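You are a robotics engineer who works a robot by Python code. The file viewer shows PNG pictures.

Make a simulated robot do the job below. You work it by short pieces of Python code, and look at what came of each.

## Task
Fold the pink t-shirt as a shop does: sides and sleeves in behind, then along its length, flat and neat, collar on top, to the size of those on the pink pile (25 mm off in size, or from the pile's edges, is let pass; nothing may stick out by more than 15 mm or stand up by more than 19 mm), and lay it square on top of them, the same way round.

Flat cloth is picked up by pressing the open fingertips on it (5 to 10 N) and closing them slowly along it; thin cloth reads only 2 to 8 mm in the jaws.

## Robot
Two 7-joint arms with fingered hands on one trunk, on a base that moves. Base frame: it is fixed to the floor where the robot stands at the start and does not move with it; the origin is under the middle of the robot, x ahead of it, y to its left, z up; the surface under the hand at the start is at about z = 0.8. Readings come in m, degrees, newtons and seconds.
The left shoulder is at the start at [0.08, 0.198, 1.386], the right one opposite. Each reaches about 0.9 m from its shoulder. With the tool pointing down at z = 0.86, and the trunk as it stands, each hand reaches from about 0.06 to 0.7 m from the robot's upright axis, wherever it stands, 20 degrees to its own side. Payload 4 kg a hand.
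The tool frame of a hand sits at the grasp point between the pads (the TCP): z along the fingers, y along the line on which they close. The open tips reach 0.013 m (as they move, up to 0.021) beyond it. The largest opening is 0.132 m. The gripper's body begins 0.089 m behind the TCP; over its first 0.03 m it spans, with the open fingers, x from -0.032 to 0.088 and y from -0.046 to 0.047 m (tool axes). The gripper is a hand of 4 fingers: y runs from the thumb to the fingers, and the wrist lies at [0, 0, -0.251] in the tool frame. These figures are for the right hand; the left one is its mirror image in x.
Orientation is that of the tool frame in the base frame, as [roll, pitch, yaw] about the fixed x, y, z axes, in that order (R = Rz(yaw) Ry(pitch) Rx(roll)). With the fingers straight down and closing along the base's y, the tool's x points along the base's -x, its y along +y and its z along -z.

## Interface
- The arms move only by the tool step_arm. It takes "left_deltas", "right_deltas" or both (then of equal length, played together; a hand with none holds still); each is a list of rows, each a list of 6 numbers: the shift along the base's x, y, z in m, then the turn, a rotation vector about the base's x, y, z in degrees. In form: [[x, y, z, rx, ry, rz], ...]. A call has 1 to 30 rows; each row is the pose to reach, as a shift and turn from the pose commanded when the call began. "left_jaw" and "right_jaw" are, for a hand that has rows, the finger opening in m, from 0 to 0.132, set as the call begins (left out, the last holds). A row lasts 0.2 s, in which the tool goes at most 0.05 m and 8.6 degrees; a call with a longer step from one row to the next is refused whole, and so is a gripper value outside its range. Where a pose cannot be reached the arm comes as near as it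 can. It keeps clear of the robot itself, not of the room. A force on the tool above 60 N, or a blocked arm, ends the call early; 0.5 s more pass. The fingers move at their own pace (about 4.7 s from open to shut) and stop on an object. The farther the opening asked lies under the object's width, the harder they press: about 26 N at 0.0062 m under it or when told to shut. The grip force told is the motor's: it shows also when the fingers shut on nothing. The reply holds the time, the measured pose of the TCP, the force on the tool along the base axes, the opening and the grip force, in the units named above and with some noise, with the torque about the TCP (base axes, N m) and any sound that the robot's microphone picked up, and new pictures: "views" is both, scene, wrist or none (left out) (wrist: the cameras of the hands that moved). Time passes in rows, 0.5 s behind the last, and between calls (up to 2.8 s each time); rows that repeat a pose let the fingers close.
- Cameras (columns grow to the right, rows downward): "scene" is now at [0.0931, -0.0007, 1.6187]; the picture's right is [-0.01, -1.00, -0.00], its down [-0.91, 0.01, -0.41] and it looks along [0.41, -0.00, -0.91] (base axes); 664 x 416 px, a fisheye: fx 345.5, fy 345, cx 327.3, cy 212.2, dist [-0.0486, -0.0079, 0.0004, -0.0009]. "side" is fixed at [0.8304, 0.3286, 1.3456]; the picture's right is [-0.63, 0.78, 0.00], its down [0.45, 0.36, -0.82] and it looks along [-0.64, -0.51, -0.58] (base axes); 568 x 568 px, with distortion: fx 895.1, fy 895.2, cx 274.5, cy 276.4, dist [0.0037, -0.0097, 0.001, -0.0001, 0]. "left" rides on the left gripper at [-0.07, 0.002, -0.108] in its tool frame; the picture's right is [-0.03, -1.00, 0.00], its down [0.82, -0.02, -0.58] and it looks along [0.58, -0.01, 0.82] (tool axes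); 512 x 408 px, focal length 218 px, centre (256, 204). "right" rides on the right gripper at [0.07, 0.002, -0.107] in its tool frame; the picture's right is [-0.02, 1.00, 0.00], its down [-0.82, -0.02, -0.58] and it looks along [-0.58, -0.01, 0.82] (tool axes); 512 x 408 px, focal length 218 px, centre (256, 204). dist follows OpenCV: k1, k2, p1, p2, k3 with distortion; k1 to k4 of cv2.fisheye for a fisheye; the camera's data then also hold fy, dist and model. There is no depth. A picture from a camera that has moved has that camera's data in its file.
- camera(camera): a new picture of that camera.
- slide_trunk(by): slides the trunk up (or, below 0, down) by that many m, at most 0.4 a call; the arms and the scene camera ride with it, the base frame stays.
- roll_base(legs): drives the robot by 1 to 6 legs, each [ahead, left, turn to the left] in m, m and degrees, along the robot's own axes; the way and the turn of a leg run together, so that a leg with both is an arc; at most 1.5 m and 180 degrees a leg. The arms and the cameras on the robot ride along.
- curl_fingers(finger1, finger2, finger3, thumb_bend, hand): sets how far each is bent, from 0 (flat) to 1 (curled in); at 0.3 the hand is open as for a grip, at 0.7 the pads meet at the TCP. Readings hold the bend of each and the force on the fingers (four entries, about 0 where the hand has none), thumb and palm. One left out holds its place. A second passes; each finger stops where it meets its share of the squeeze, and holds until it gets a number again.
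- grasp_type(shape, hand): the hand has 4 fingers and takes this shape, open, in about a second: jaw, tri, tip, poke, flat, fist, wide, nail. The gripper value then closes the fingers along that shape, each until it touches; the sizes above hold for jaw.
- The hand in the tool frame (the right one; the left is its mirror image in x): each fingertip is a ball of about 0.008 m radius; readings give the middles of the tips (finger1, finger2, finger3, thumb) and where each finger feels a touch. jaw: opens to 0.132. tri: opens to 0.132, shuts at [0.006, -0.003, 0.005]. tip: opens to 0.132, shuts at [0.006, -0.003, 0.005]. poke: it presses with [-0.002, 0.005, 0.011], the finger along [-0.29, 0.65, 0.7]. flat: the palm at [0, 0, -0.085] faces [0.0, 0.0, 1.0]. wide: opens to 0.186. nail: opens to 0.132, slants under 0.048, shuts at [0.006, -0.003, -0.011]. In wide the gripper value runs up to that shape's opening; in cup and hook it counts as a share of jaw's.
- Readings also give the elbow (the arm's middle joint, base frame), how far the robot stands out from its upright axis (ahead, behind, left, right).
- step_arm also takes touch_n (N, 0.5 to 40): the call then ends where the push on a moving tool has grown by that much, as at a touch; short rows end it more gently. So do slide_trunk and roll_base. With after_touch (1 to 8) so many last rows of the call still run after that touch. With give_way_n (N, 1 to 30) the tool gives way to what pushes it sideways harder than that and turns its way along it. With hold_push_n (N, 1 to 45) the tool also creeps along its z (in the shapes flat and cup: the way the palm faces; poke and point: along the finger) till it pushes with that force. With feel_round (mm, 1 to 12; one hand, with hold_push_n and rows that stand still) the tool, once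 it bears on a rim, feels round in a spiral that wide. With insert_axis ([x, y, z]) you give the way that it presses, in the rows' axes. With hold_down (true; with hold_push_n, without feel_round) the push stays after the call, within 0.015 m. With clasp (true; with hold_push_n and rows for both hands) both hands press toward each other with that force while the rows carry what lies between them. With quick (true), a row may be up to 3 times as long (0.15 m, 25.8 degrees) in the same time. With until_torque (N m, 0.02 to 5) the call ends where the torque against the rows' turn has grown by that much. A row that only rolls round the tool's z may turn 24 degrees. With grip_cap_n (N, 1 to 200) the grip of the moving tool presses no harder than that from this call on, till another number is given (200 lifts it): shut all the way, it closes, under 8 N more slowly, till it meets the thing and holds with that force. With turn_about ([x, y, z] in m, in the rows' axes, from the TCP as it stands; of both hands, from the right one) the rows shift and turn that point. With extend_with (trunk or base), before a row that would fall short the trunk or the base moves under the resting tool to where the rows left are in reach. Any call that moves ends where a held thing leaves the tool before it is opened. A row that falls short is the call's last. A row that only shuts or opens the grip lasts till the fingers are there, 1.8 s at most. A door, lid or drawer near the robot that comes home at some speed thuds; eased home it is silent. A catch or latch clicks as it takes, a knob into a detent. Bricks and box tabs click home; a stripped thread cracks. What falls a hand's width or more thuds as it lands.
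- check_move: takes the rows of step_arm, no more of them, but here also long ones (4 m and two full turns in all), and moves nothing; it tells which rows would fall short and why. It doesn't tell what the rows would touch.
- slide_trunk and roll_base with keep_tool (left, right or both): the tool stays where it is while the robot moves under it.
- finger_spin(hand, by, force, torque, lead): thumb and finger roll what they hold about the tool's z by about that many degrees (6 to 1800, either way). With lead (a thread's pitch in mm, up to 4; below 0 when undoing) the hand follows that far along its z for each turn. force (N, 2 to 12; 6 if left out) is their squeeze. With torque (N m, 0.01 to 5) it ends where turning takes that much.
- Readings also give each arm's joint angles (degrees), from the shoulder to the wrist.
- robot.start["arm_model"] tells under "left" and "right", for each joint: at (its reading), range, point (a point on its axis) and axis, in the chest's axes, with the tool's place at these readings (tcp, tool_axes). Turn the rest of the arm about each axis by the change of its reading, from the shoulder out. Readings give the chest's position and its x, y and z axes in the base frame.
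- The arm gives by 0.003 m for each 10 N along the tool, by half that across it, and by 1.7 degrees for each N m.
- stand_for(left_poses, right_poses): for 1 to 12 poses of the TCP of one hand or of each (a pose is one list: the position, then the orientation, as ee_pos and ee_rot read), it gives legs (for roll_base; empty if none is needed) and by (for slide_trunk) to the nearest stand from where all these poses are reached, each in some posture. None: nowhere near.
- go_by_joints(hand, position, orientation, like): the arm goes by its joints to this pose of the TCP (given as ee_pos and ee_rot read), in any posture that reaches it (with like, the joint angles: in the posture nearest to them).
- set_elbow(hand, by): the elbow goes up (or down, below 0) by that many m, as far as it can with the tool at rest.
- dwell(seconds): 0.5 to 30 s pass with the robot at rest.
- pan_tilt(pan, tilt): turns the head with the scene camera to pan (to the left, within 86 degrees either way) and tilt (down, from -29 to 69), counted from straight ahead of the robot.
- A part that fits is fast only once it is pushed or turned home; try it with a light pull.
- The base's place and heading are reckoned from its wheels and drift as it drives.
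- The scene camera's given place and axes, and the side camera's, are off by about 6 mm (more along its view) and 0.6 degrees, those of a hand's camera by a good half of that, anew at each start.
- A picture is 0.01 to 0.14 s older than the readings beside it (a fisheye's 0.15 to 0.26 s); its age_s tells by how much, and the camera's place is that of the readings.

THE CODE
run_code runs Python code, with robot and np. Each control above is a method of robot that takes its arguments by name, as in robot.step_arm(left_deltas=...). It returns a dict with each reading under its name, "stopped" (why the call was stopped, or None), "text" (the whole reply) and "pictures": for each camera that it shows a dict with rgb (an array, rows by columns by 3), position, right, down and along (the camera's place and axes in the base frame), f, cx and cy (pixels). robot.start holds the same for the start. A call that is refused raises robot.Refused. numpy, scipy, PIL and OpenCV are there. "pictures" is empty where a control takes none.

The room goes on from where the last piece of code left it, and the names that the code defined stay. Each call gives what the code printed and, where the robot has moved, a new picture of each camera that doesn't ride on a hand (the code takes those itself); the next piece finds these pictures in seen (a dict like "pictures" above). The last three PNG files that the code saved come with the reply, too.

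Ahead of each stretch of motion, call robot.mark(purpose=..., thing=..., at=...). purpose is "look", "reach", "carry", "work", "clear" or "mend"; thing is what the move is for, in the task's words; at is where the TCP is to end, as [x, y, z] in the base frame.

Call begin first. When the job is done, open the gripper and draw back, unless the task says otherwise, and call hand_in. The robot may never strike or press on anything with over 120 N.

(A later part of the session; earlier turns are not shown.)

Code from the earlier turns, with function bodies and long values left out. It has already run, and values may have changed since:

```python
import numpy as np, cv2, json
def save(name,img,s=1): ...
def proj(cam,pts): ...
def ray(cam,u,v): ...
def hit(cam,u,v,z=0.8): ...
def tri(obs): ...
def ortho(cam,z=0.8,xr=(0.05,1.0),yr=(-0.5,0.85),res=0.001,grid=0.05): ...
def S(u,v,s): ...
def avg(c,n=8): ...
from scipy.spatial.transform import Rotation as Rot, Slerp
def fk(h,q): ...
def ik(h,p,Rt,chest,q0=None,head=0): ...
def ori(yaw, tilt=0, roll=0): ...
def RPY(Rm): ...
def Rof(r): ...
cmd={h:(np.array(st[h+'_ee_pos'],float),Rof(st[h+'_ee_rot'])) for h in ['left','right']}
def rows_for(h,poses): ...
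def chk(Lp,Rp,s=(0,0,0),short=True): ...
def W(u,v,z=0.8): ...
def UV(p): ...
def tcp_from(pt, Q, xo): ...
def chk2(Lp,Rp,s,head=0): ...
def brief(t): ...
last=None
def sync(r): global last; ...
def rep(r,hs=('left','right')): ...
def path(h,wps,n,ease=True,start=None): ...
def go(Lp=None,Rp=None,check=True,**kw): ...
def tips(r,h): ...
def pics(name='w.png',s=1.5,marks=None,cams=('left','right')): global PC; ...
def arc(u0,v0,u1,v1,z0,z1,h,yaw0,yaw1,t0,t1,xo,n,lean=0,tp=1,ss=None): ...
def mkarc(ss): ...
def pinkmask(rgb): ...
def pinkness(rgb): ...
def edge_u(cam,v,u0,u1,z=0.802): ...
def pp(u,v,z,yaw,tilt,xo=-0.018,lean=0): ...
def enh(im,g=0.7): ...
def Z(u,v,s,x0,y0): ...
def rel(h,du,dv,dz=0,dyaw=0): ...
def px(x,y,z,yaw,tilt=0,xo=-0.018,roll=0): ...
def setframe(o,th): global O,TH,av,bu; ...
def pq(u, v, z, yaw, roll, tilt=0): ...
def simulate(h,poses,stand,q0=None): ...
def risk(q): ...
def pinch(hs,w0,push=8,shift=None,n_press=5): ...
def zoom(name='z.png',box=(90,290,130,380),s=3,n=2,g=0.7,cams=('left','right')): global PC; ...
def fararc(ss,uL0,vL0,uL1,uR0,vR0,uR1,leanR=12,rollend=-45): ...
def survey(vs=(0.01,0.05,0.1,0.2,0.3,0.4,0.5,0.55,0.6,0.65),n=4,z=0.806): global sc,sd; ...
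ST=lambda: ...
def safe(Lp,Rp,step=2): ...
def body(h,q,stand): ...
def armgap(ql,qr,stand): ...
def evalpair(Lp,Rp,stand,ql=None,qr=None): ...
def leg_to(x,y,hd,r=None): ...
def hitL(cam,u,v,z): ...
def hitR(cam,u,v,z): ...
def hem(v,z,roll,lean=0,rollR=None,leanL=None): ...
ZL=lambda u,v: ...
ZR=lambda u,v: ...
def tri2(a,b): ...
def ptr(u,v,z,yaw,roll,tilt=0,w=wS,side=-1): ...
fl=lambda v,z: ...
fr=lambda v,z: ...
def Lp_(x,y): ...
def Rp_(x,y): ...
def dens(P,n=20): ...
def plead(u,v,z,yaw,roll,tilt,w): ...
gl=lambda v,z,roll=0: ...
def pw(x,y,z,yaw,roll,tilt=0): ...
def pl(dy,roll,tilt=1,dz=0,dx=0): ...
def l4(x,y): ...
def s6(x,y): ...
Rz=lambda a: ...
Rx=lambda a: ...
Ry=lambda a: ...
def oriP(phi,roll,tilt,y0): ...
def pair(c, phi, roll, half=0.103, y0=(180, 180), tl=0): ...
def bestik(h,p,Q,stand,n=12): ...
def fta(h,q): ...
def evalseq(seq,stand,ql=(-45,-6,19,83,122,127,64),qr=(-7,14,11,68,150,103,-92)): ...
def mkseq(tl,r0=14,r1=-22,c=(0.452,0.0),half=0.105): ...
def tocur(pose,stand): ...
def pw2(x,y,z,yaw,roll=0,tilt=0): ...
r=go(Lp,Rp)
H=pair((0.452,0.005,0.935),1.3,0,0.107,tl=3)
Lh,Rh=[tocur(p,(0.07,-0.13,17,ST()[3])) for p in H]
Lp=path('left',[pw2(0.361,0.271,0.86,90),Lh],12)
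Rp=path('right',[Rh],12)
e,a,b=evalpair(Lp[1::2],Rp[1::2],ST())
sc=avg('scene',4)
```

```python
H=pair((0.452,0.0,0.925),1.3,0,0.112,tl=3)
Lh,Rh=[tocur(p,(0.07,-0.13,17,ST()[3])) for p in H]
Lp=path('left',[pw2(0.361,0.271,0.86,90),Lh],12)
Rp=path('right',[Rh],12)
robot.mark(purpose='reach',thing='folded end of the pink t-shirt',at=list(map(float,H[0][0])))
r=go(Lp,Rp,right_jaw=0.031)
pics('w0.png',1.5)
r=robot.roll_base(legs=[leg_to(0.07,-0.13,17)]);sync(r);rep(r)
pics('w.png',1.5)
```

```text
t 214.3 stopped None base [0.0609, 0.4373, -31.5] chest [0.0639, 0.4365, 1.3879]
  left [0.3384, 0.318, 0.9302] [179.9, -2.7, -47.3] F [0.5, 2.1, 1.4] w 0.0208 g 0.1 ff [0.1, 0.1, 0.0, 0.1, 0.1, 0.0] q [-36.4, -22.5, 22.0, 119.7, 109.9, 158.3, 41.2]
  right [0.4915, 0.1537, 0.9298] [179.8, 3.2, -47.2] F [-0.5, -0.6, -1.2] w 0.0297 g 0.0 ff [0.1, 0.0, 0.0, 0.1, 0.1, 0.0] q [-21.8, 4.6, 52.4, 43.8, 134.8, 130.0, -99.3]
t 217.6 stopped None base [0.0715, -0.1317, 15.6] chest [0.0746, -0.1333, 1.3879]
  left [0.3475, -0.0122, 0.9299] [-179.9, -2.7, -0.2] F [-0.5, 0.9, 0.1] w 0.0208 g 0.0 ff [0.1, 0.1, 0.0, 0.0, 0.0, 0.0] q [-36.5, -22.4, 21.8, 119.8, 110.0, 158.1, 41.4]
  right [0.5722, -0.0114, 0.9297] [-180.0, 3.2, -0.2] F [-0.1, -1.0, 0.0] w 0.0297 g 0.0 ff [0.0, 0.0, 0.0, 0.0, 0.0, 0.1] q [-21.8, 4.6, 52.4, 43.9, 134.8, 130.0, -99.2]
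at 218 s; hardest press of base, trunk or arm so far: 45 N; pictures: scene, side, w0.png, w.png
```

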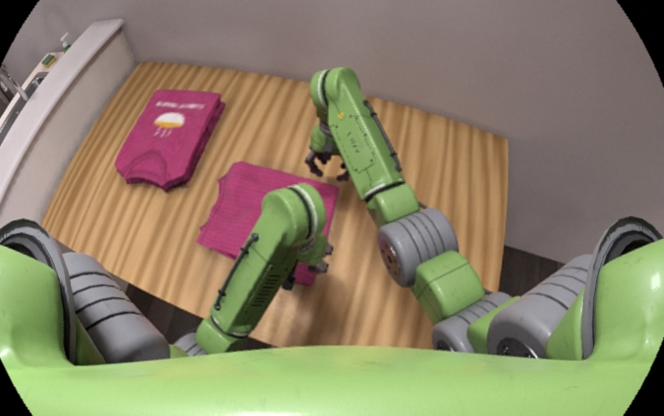

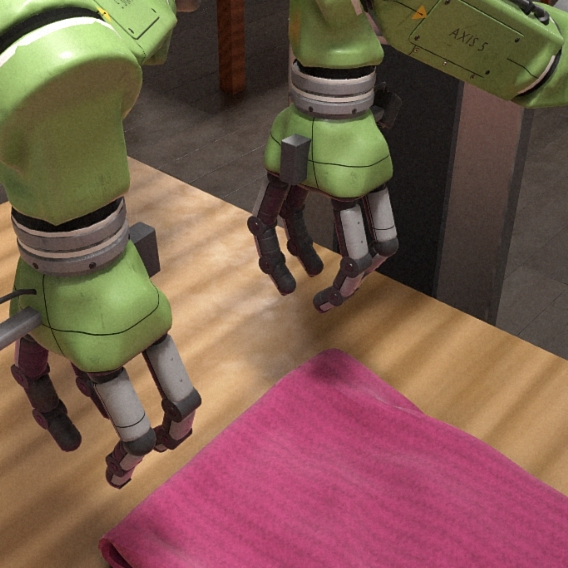

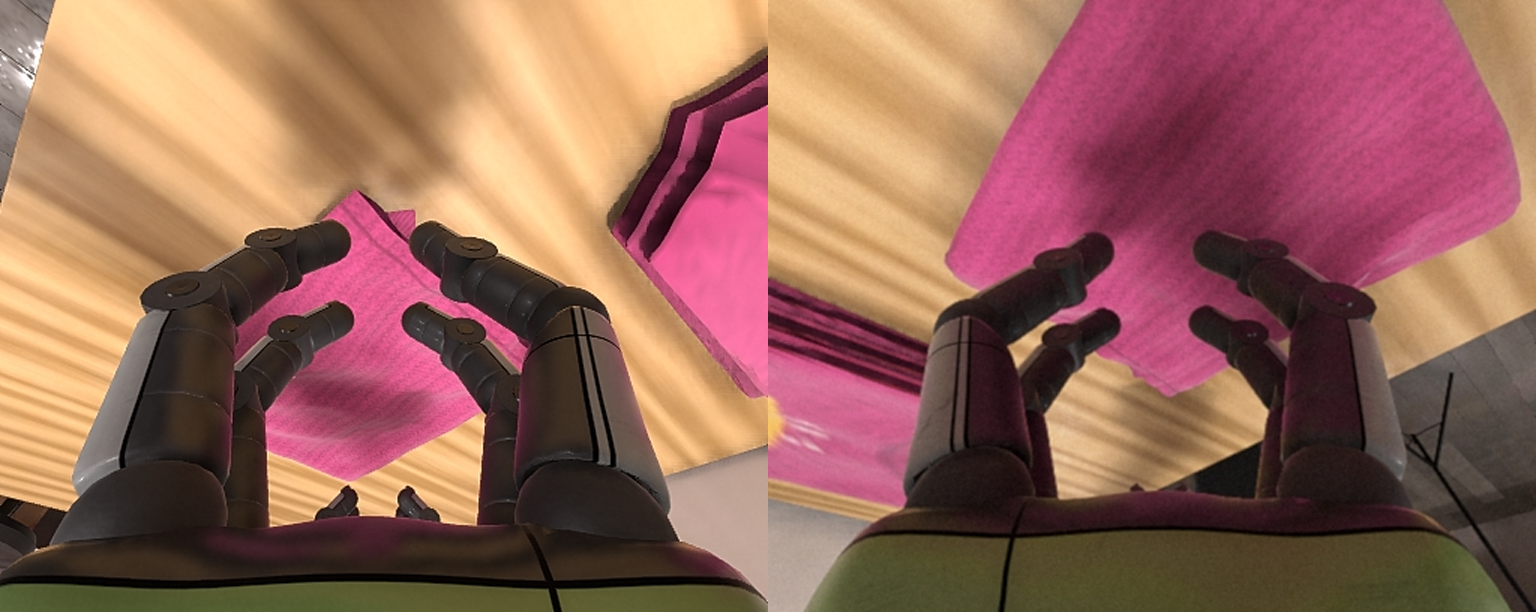

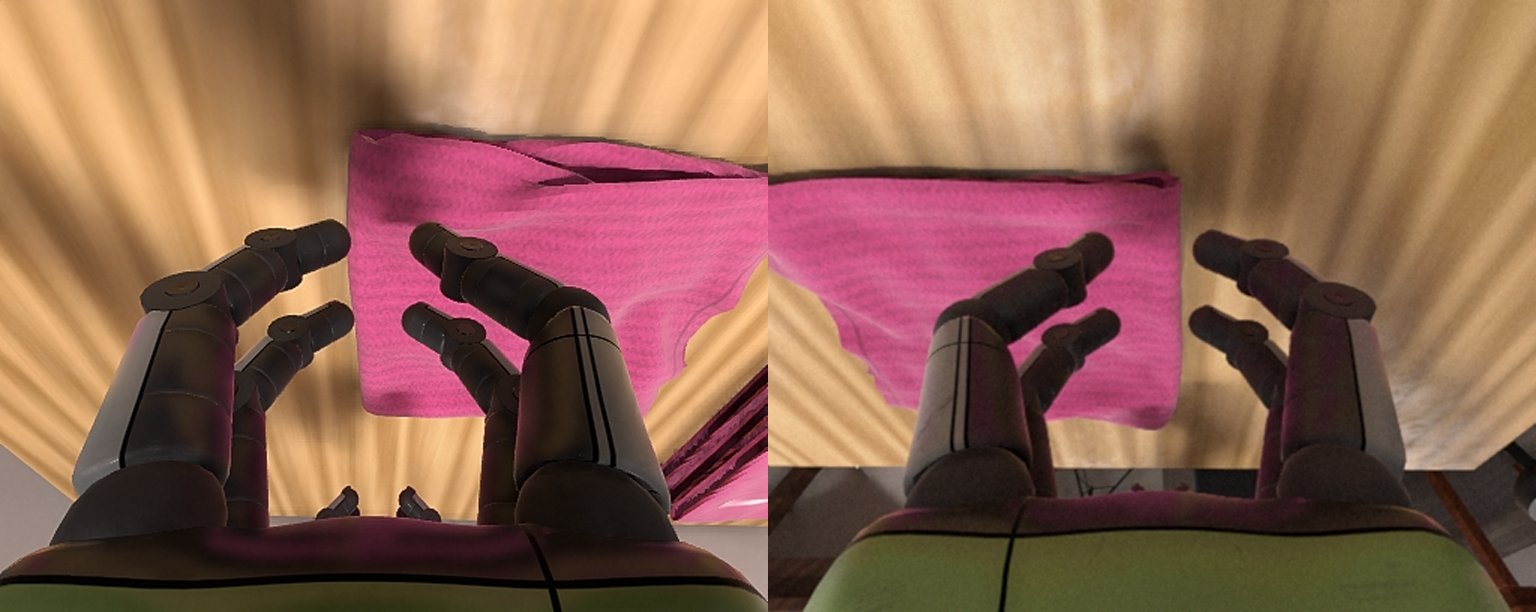

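```python
PC={c:avg(c,5) for c in ['left','right']};sc=avg('scene',5);SC_A=sc
oL=ortho(PC['left'],0.812,(0.26,0.66),(-0.08,0.36),0.0006);oR=ortho(PC['right'],0.812,(0.26,0.66),(-0.08,0.36),0.0006)
save('a.png',np.hstack([oL,oR]))
save('b.png',ortho(sc,0.845,(0.38,0.88),(0.33,0.83),0.0005))
save('c.png',ortho(sc,0.812,(0.26,0.66),(-0.08,0.40),0.0005))
```

```text
at 218 s; hardest press of base, trunk or arm so far: 45 N; pictures: a.png, b.png, c.png
```

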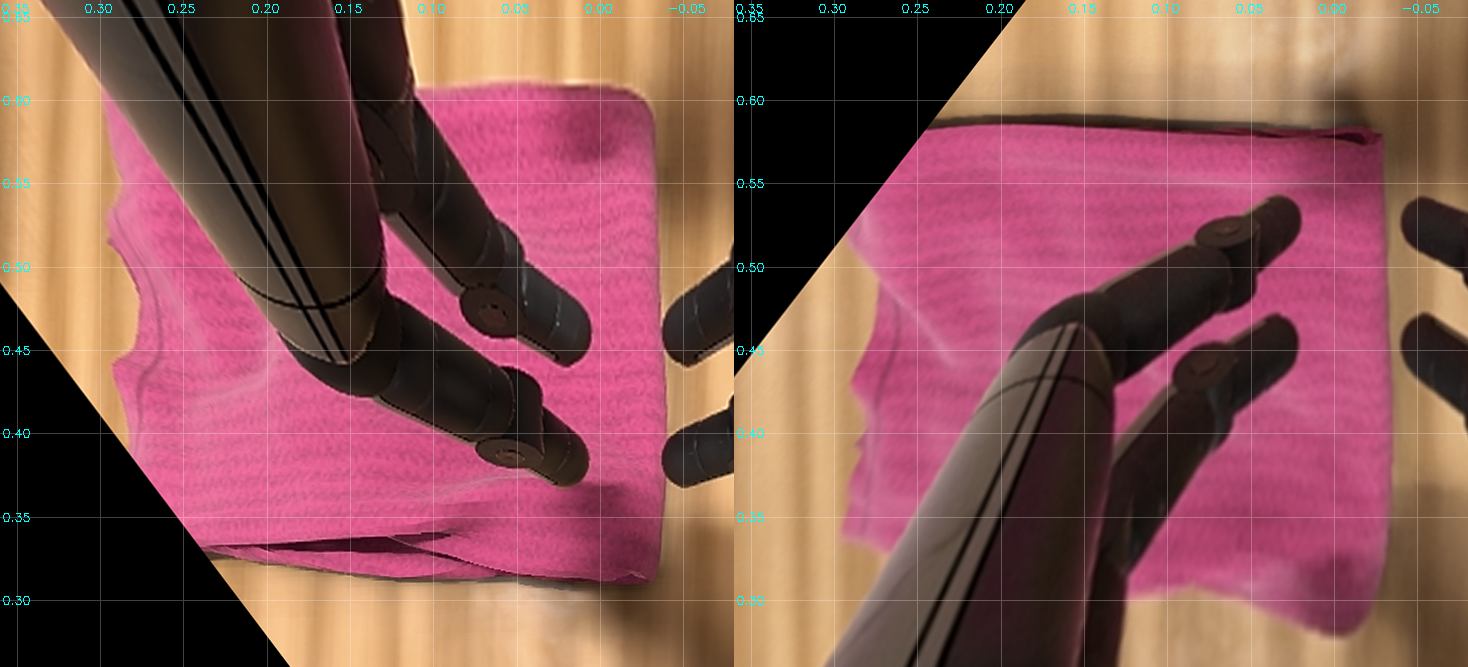

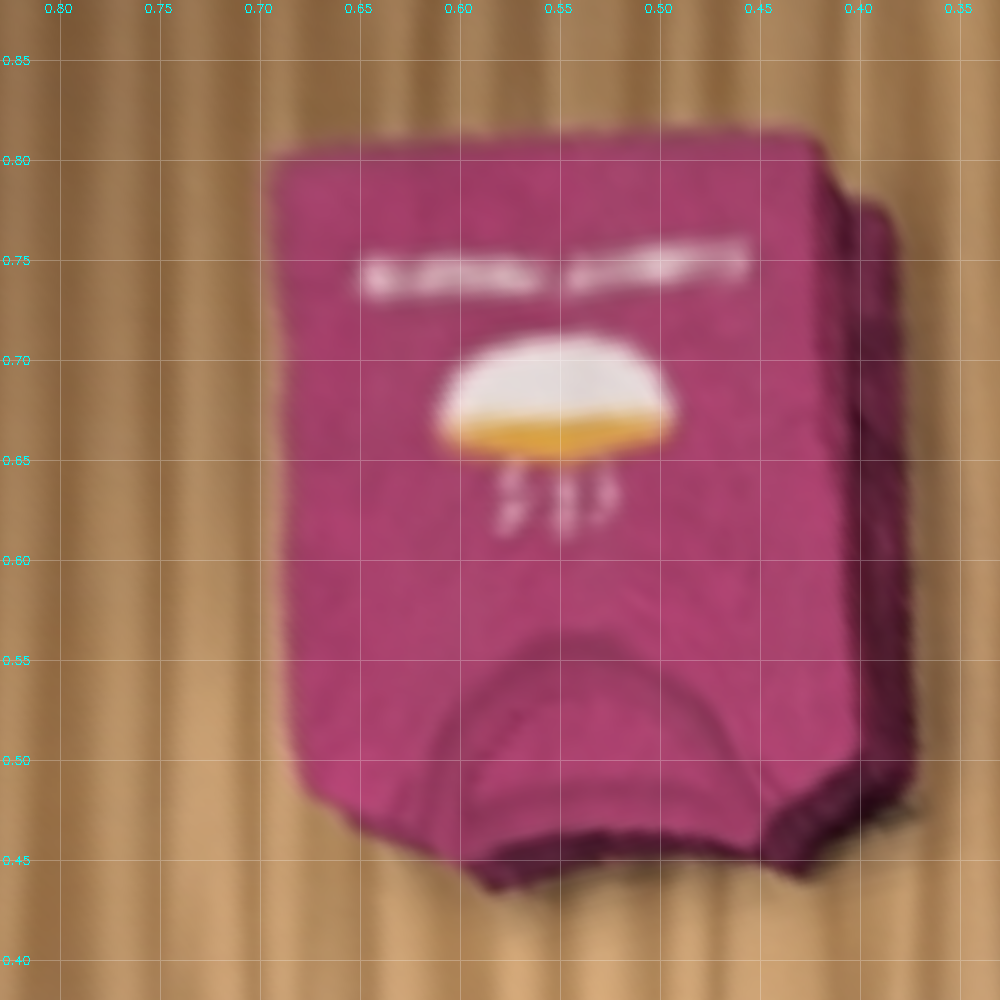

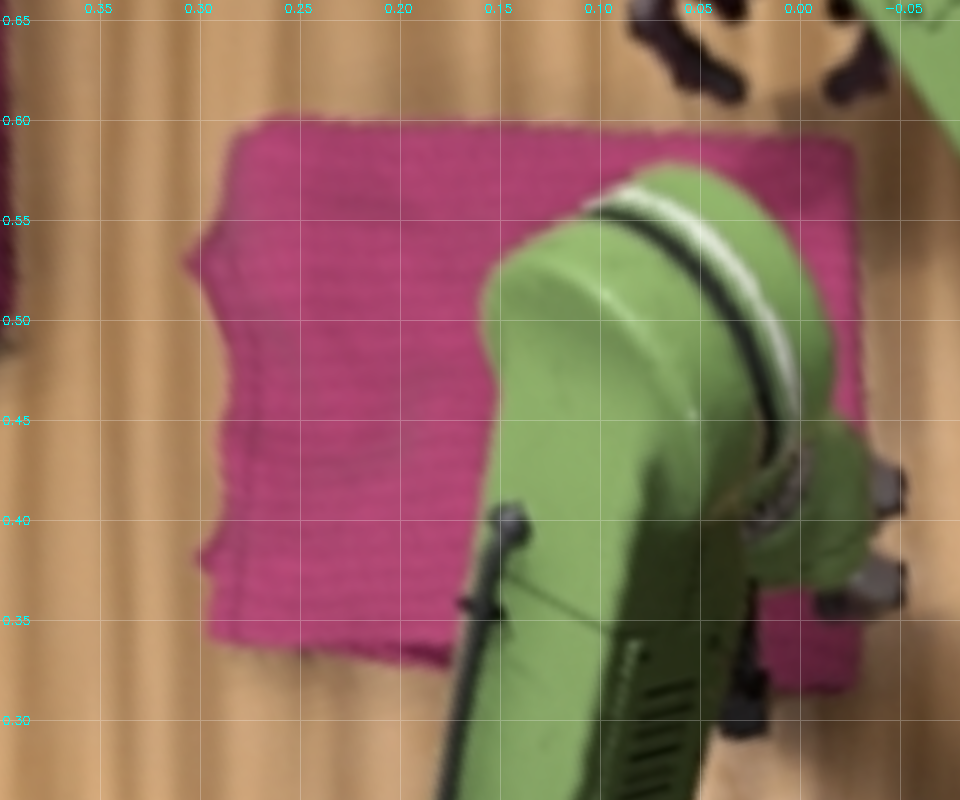

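```python
PHI=1.3
def pin(h,xy,z,roll,sep,tl=3):
    # pose whose inner (+y) tips have their middle at xy,z; sep: distance between tip centres
    Q=oriP(PHI,roll,-tl if h=='left' else tl,180)
    return (np.r_[xy,z]-Q@np.array([0,-sep/2,0.005]),Q)
D=0.040
IN={'left':np.array([0.344,-0.0365+D]),'right':np.array([0.552,-0.030+D])}
seq=[[pin(h,IN[h],z,ro,sep) for h in ['left','right']] for z,ro,sep in [(0.845,10,0.052),(0.818,10,0.052),(0.818,-5,0.04),(0.818,-25,0.024),(0.87,-10,0.024)]]
st=ST();st=(st[0],st[1],st[2],st[3]-0.05)
o=evalseq(seq,st,last['left_joint angles'],last['right_joint angles']);print(np.round(o[:5],0),[round(armgap(x[0],y[0],st)*1000) for x,y in zip(o[5],o[6])],o[5][3][0].round(),o[6][3][0].round())
for dz in [0,-0.05,-0.08]:
    print(dz,brief(chk([s[0] for s in seq],[s[1] for s in seq],(0,0,dz))))
print(seq[1][0][0]+seq[1][0][1]@np.array([0,0.026,0.005]))
```

```text
[  0.  -0.  -2. 108. 160.] [1, -2, 22, 46, 31] [-10. -22.   6. 121. 160. 128.  47.] [-33.  31.  28.  22. 120. 127. -87.]
0 l:4 he shoulder) short by 0.001 m and 3.0 degrees
-0.05 every row is in reach
-0.08 every row is in reach
[ 0.3452 -0.0477  0.809 ]
at 218 s; hardest press of base, trunk or arm so far: 45 N; pictures: scene, side
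```

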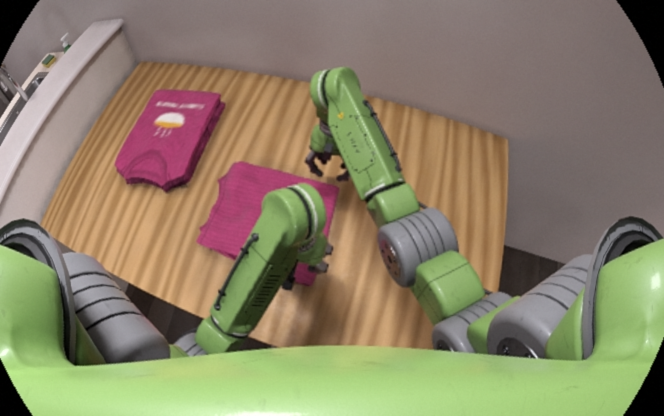

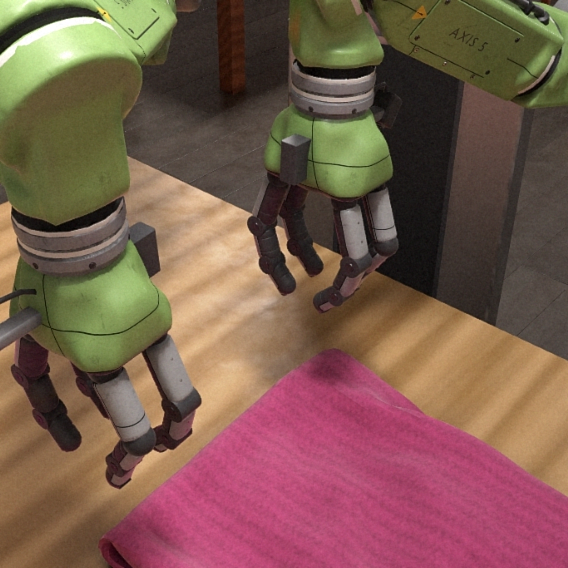

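```python
Lg=pin('left',IN['left'],0.838,8,0.052);Rg=pin('right',IN['right'],0.838,8,0.052)
robot.mark(purpose='reach',thing='folded end of the pink t-shirt',at=list(map(float,Lg[0])))
r=robot.slide_trunk(by=-0.055);sync(r);rep(r)
Lp=path('left',[Lg],5);Rp=path('right',[Rg],5)
r=go(Lp,Rp,left_jaw=0.036,right_jaw=0.036)
for h in ['left','right']: print(h,tips(r,h).round(4).tolist())
PC={c:avg(c,4) for c in ['left','right']}
zoom('z.png',box=(70,330,150,360),s=3.5,n=3)
oL=ortho(PC['left'],0.812,(0.29,0.45),(-0.08,0.08),0.00025,0.01);oR=ortho(PC['right'],0.812,(0.45,0.61),(-0.08,0.08),0.00025,0.01)
save('a.png',np.hstack([oL,oR]))
```

```text
t 218.9 stopped None base [0.0712, -0.1312, 15.6] chest [0.0726, -0.1295, 1.3347]
  left [0.3466, -0.0103, 0.875] [179.9, -2.8, -0.2] F [-0.9, 1.4, 0.9] w 0.0208 g 0.1 ff [0.0, 0.0, 0.1, 0.0, 0.0, 0.1] q [-36.5, -21.6, 20.3, 120.3, 110.3, 157.8, 41.8]
  right [0.5711, -0.0093, 0.875] [179.8, 3.1, -0.2] F [-1.2, -0.5, -0.1] w 0.0297 g 0.1 ff [0.0, 0.1, 0.1, 0.1, 0.1, 0.0] q [-21.8, 4.8, 51.8, 44.3, 134.9, 129.8, -99.2]
t 220.3 stopped None base [0.0712, -0.1312, 15.6] chest [0.0725, -0.1297, 1.3346]
  left [0.344, -0.0224, 0.8389] [-171.8, -2.9, 0.8] F [-1.7, 1.7, 1.4] w 0.0355 g 0.0 ff [0.0, 0.1, 0.1, 0.0, 0.0, 0.0] q [-46.3, -16.7, 13.4, 115.9, 107.7, 151.3, 55.2]
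  right [0.5525, -0.0165, 0.8393] [-171.9, 2.9, 1.9] F [-0.2, 0.2, 1.3] w 0.035 g 0.0 ff [0.0, 0.1, 0.0, 0.0, 0.0, 0.0] q [-18.8, -3.7, 48.9, 54.2, 147.4, 120.2, -97.3]
left [[0.3274, -0.0479, 0.8296], [0.3627, -0.0473, 0.831], [0.361, 0.0036, 0.8375], [0.3252, 0.0041, 0.8364]]
right [[0.5706, -0.0408, 0.829], [0.5348, -0.0418, 0.8318], [0.5338, 0.0097, 0.839], [0.5705, 0.0108, 0.8371]]
Traceback (most recent call last):
  File "code103", line 10, in <module>
    save('a.png',np.hstack([oL,oR]))
                 ~~~~~~~~~^^^^^^^^^
ValueError: all the input array dimensions except for the concatenation axis must match exactly, but along dimension 0, the array at index 0 has size 641 and the array at index 1 has size 640
at 220 s; hardest press of base, trunk or arm so far: 45 N; pictures: scene, side, z.png
```

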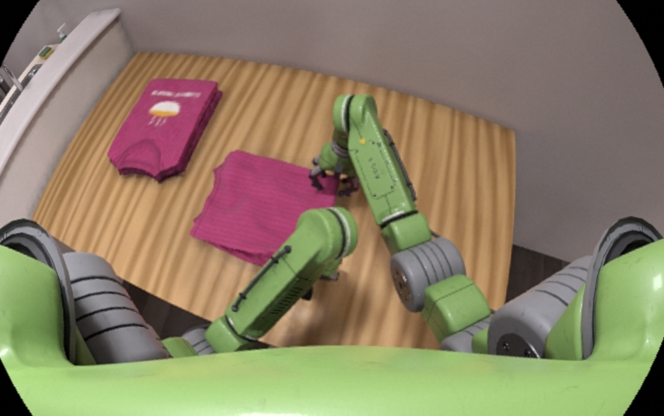

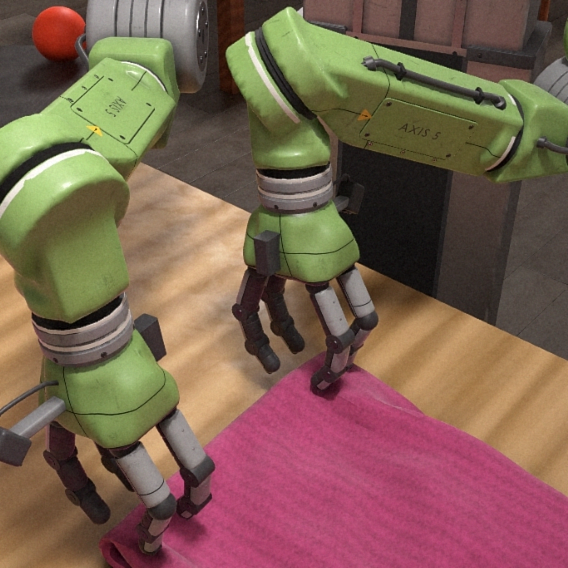

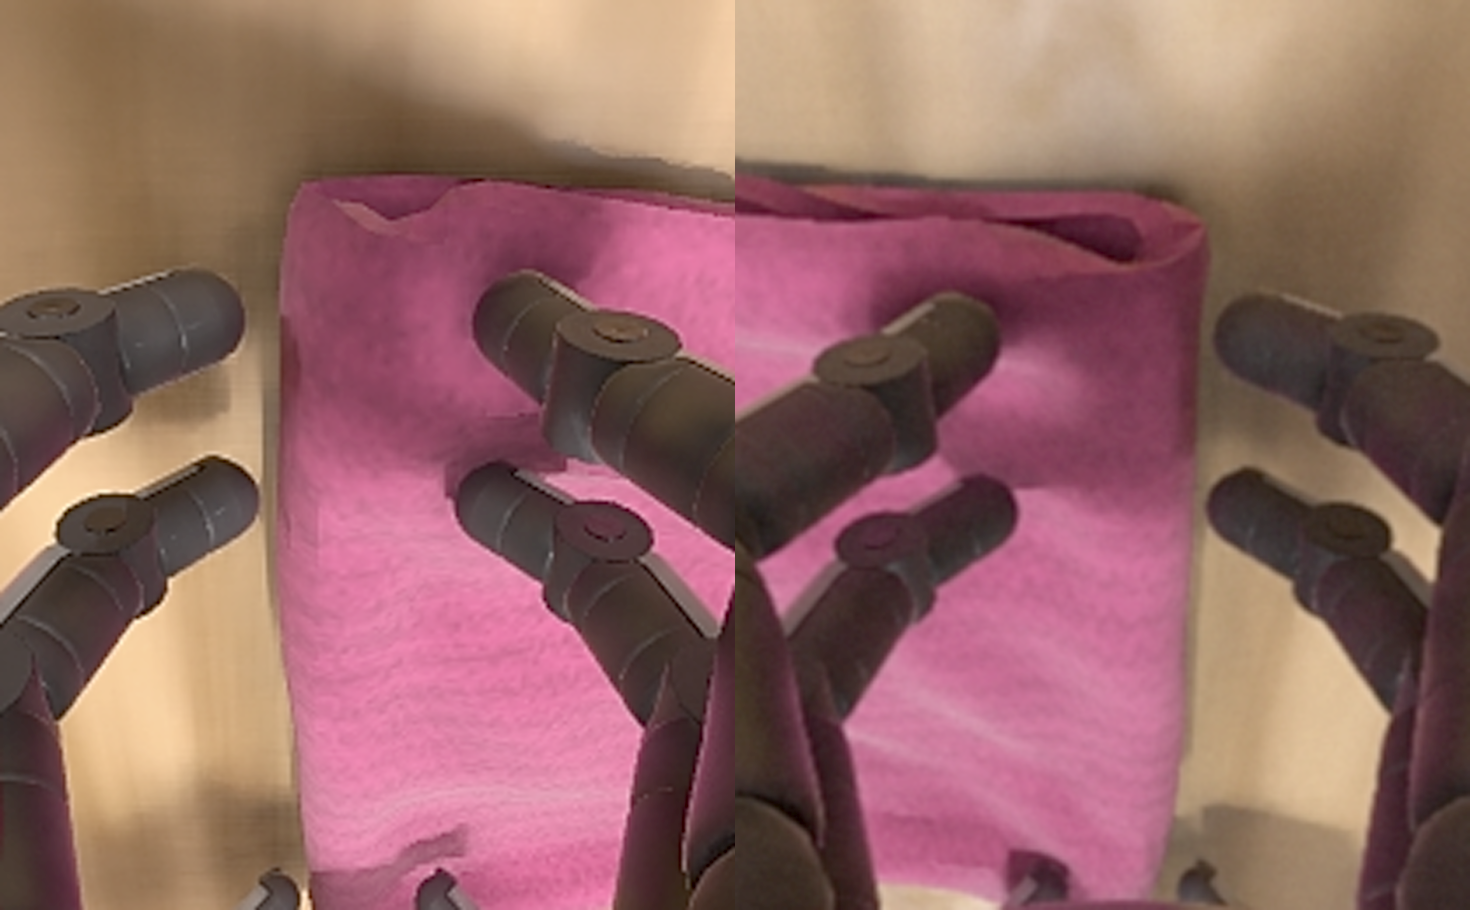

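```python
IN['left']=IN['left']+[0,0.0015]
Lg=pin('left',IN['left'],0.8175,8,0.052);Rg=pin('right',IN['right'],0.8175,8,0.052)
Lp=path('left',[Lg],4)+[Lg]*2;Rp=path('right',[Rg],4)+[Rg]*2
r=go(Lp,Rp)
for h in ['left','right']: print(h,tips(r,h).round(4).tolist())
zoom('z.png',box=(70,330,150,360),s=3.5,n=3)
```

```text
t 221.5 stopped None base [0.0712, -0.1312, 15.6] chest [0.0719, -0.1298, 1.3347]
  left [0.344, -0.0215, 0.8196] [-171.7, -3.0, 0.9] F [-0.8, 0.6, 5.0] w 0.036 g 0.0 ff [0.0, 0.0, 0.0, 0.0, 0.0, 0.1] q [-46.1, -15.2, 8.9, 115.5, 114.0, 143.7, 61.9]
  right [0.553, -0.0164, 0.8198] [-171.8, 2.9, 1.8] F [0.5, 0.1, 1.7] w 0.0352 g 0.1 ff [0.1, 0.0, 0.1, 0.0, 0.0, 0.0] q [-18.7, -2.5, 45.7, 53.5, 149.8, 116.1, -95.4]
left [[0.3275, -0.047, 0.8103], [0.3627, -0.0464, 0.8117], [0.3617, 0.0051, 0.8196], [0.3252, 0.005, 0.8171]]
right [[0.5711, -0.0408, 0.8095], [0.5353, -0.0416, 0.8122], [0.5343, 0.0099, 0.8195], [0.57, 0.0104, 0.8171]]
at 222 s; hardest press of base, trunk or arm so far: 45 N; pictures: scene, side, z.png
```

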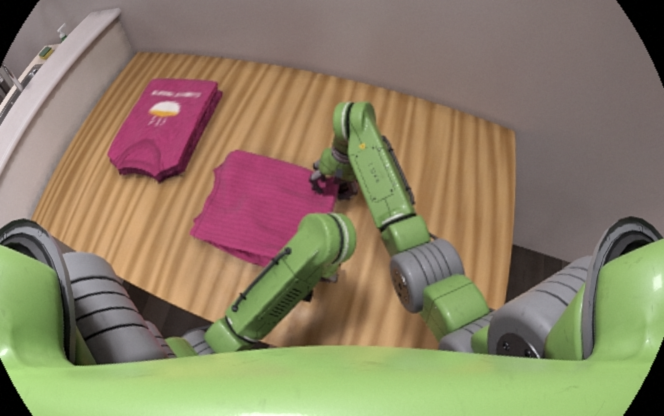

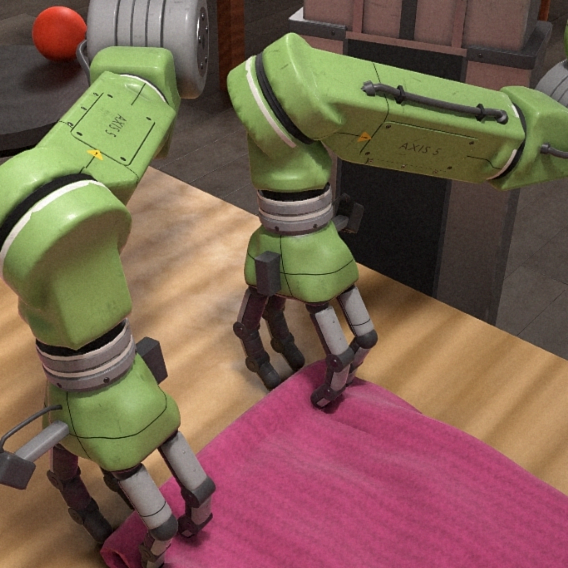

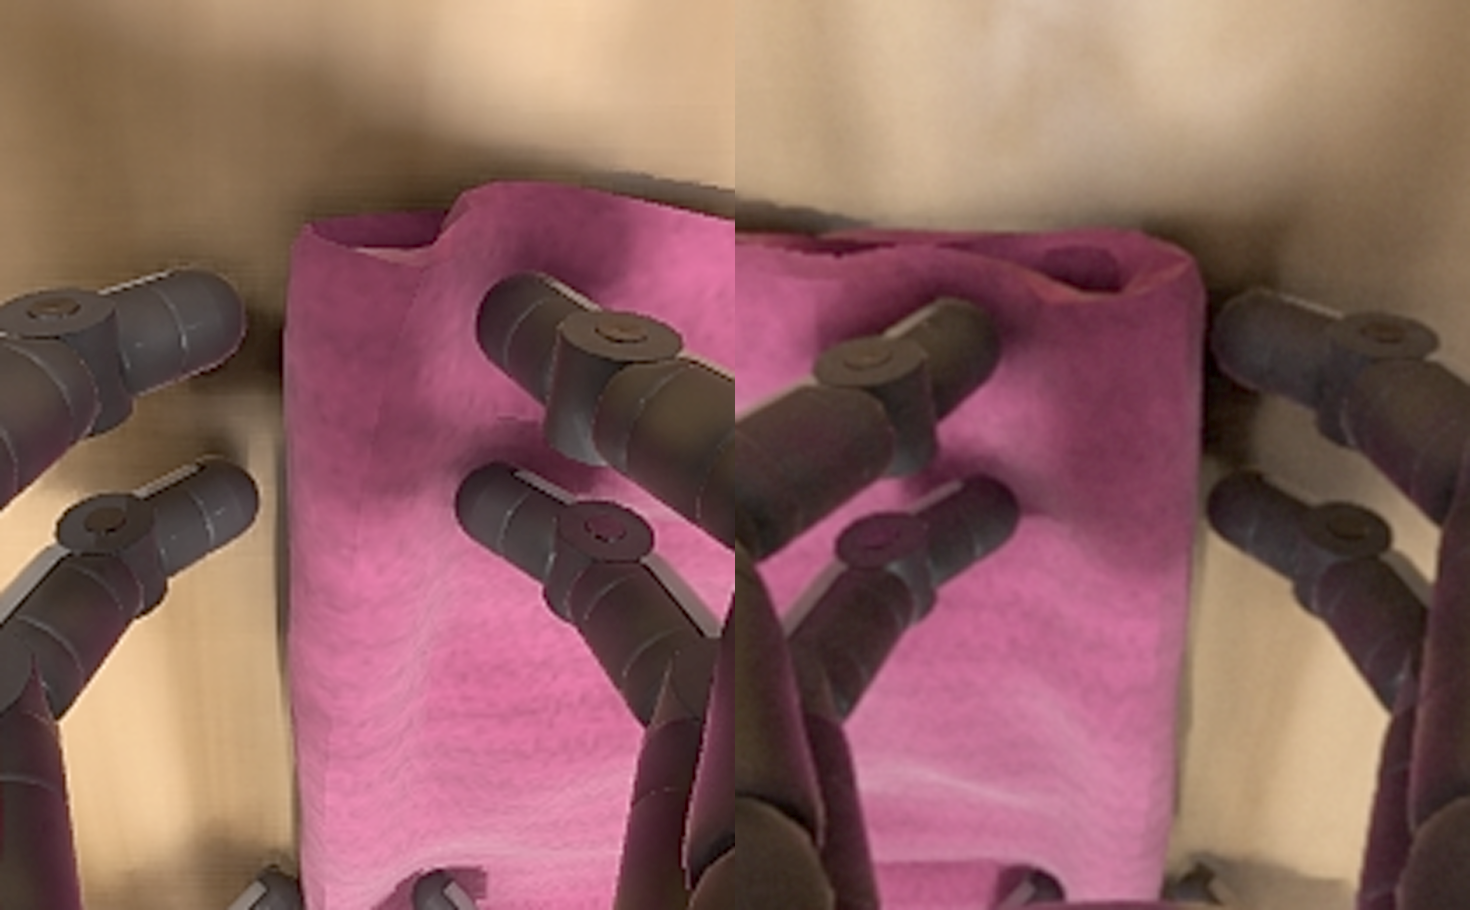

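```python
seps=[0.046,0.040,0.034,0.028,0.024,0.023,0.023,0.023,0.023]
rl=[8,3,-5,-13,-20,-25,-25,-25,-25];rr=[7,0,-8,-16,-22,-25,-25,-25,-25]
Lp=[pin('left',IN['left'],0.8175,a,s) for a,s in zip(rl,seps)]
Rp=[pin('right',IN['right'],0.8170,a,s) for a,s in zip(rr,seps)]
print(brief(chk(Lp,Rp)))
r=go(Lp,Rp,left_jaw=0,right_jaw=0)
for h in ['left','right']:
    t=tips(r,h);print(h,t.round(4).tolist(),np.linalg.norm(t[0]-t[3])-0.016,np.linalg.norm(t[1]-t[2])-0.016)
zoom('z.png',box=(70,330,150,360),s=3.5,n=3)
sd=avg('side',3);save('b.png',sd['rgb'][280:568,0:450],3)
```

```text
every row is in reach
t 224.1 stopped None base [0.0712, -0.1312, 15.6] chest [0.0719, -0.1285, 1.3347]
  left [0.3438, -0.0021, 0.8279] [155.1, -2.7, 2.5] F [-0.2, 0.4, 3.2] w 0.0 g 25.4 ff [0.0, 0.0, 0.1, 0.1, 0.1, 0.0] q [-10.4, -20.2, 4.0, 122.4, 158.9, 129.6, 46.8]
  right [0.5521, 0.0031, 0.8277] [155.3, 2.7, 0.1] F [-1.1, 0.8, 3.2] w 0.002 g 26.1 ff [0.0, 0.0, 0.1, 0.0, 0.0, 0.1] q [-32.9, 29.9, 30.3, 21.5, 120.2, 127.2, -88.0]
left [[0.3267, -0.0153, 0.8263], [0.3618, -0.0123, 0.8276], [0.3622, 0.0046, 0.8206], [0.3255, 0.0011, 0.8195]] 0.001831713322056297 0.002334939323597421
right [[0.5701, -0.0098, 0.8254], [0.5347, -0.0058, 0.8273], [0.5334, 0.0112, 0.8198], [0.5697, 0.0083, 0.8189]] 0.0031671594139559174 0.002722713478553282
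at 224 s; hardest press of base, trunk or arm so far: 45 N; pictures: scene, side, z.png, b.png
```

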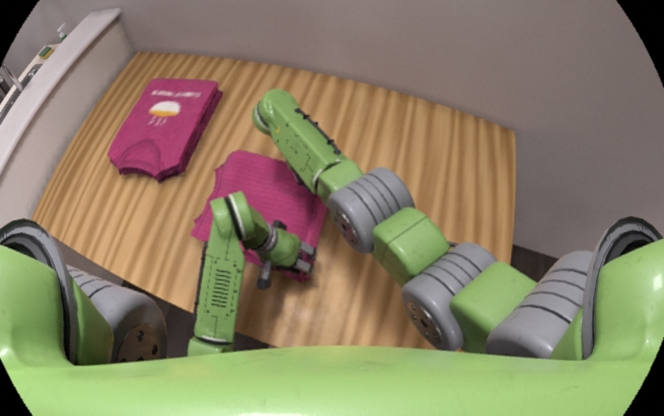

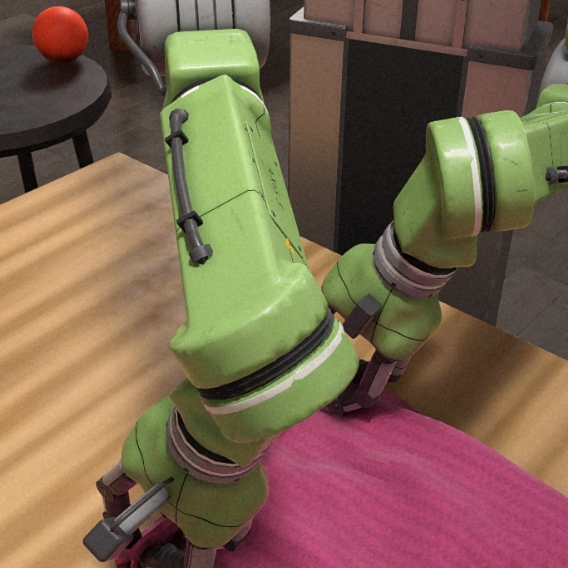

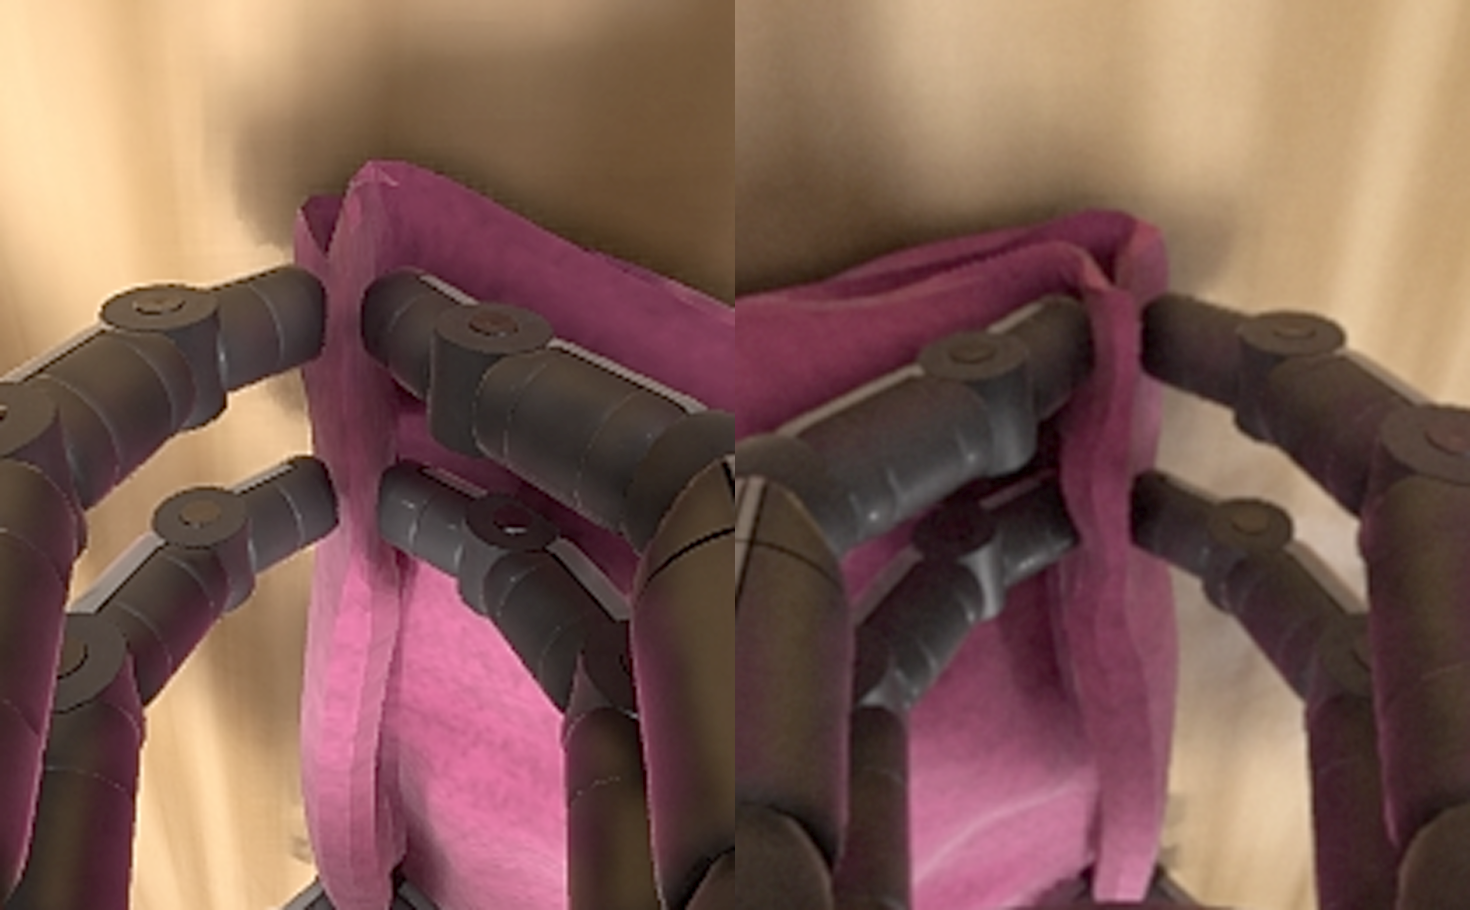

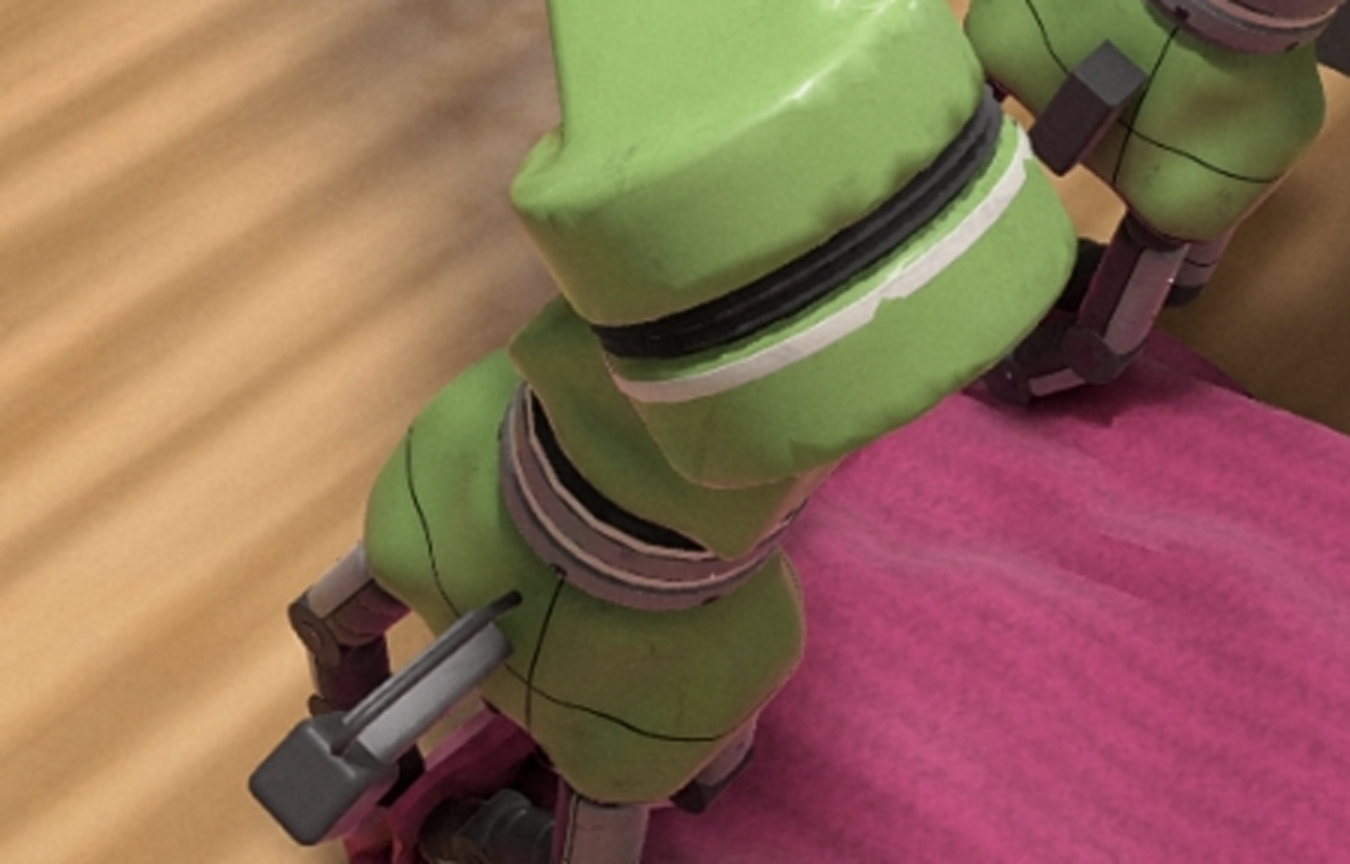

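```python
G0={h:cmd[h] for h in ['left','right']}
PCt={h:G0[h][0]+G0[h][1]@np.array([0,0,0.005]) for h in G0}
c0=(PCt['left']+PCt['right'])/2;dd=PCt['right']-PCt['left'];phi0=np.degrees(np.arctan2(dd[1],dd[0]));HALF=np.linalg.norm(dd[:2])/2
print(c0,phi0,HALF)
def hold(c,phi,roll,half=None,tl=3):
    half=half or HALF;out=[]
    for s,h in [(-1,'left'),(1,'right')]:
        Q=oriP(phi+PHI-phi0,roll,s*tl,180);p=np.array(c,float)+Rz(phi)@np.array([s*half,0,0])
        out.append((tcp_from(p,Q,0.0),Q))
    return out
def hpath(keys,n,ease=True):
    K=np.array(keys,float)
    d=np.linalg.norm(np.diff(K[:,:3],axis=0),axis=1)+0.003*np.hypot(np.diff(K[:,3]),np.diff(K[:,4]))+1e-6
    t=np.r_[0,np.cumsum(d)]/d.sum();s=np.arange(1,n+1)/n
    if ease: s=0.3*s+0.7*(1-np.cos(np.pi*s))/2
    from scipy.interpolate import PchipInterpolator
    V=PchipInterpolator(t,K)(np.clip(s,0,1))
    S_=[hold(v[:3],v[3],v[4],HALF+(v[5] if len(v)>5 else 0)) for v in V]
    return [x[0] for x in S_],[x[1] for x in S_],V
hd=ST()[2]
keys=[[*c0,phi0,-25,0],[0.448,0.02,0.87,phi0,-16,0.0005],[0.45,0.05,0.96,-4,0,0.001],[0.452,0.06,1.06,-22,15,0.001],[0.455,0.03,1.15,-50,32,0.001],[0.456,-0.02,1.20,hd-90,45,0.001]]
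Lp,Rp,V=hpath(keys,26)
e,a,b=evalpair(Lp[1::2],Rp[1::2],ST());print(e,a[-1][0].round(),b[-1][0].round(),[round(fta('left',x[0])) for x in a],[round(fta('right',x[0])) for x in b])
print(brief(chk(Lp,Rp)))
```

```text
[ 0.4482 -0.0029  0.8221] 1.3770371937727426 0.10403004373737434
['e0/0 r-12/-0 g44', 'e0/0 r-15/-0 g42', 'e0/0 r-23/-0 g41', 'e0/0 r-39/-0 g47', 'e0/0 r-56/-0 g57', 'e7/0 r-63/-0 g75', 'e14/0 r-66/-8 g85', 'e11/0 r-72/-15 g88', 'e5/0 r-77/-22 g86', 'e1/0 r-74/-29 g78', 'e0/0 r-69/-39 g77', 'e0/0 r-63/-50 g77', 'e0/0 r-58/-59 g77'] [-29. -45.  84. 119.  95. 155. -53.] [-30. -44.  84. 119.  93. 156. -54.] [100, 105, 110, 111, 111, 111, 111, 112, 112, 112, 111, 110, 109] [96, 98, 100, 103, 105, 107, 109, 110, 110, 110, 110, 109, 109]
l:12,13,14,15,16,17,18,19,20 he shoulder) short by 0.014 m and 3.0 degrees
at 224 s; hardest press of base, trunk or arm so far: 45 N; pictures: scene, side
```

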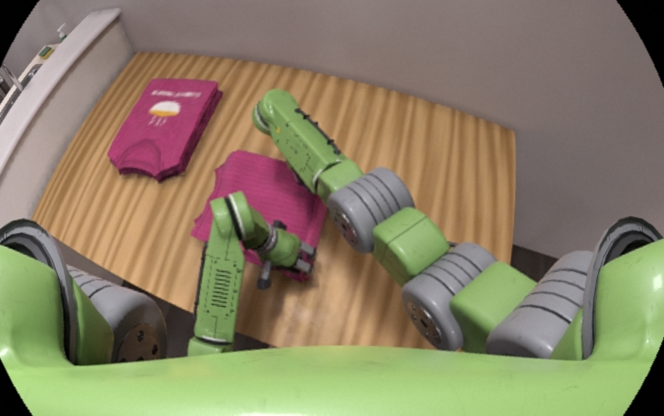

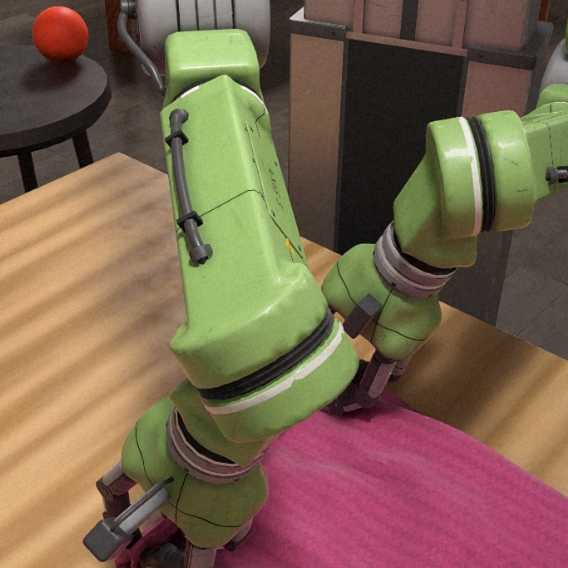

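```python
def trykeys(keys,n=26):
    Lp,Rp,V=hpath(keys,n)
    e,a,b=evalpair(Lp[1::2],Rp[1::2],ST());print(' '.join(x.split()[0]+x.split()[2] for x in e),[int(x[0][5]) for x in a])
    print('   ',brief(chk(Lp,Rp)));return Lp,Rp
K1=[[*c0,phi0,-25,0],[0.45,0.015,0.87,0,-14,0.0005],[0.465,0.03,0.95,-16,4,0.001],[0.48,0.03,1.05,-40,24,0.001],[0.48,0.01,1.14,-62,40,0.001],[0.465,-0.02,1.20,hd-90,50,0.001]]
K2=[[*c0,phi0,-25,0],[0.45,0.015,0.87,0,-14,0.0005],[0.465,0.02,0.95,-12,6,0.001],[0.49,0.02,1.05,-34,26,0.001],[0.49,0.0,1.14,-58,42,0.001],[0.465,-0.02,1.20,hd-90,50,0.001]]
for K in [K1,K2]: trykeys(K)
```

```text
e0/0g43 e0/0g41 e0/0g42 e0/0g54 e0/0g69 e0/0g77 e0/0g77 e0/0g77 e0/0g77 e0/0g77 e0/0g77 e0/0g77 e0/0g77 [134, 143, 156, 162, 162, 159, 154, 148, 142, 137, 134, 133, 132]
    every row is in reach
e0/0g43 e0/0g42 e0/0g41 e0/0g48 e0/0g60 e0/0g73 e0/0g77 e0/0g77 e0/0g77 e0/0g77 e0/0g77 e0/0g77 e0/0g77 [134, 143, 156, 162, 162, 160, 155, 148, 141, 135, 131, 129, 129]
    every row is in reach
at 224 s; hardest press of base, trunk or arm so far: 45 N; pictures: scene, side
```

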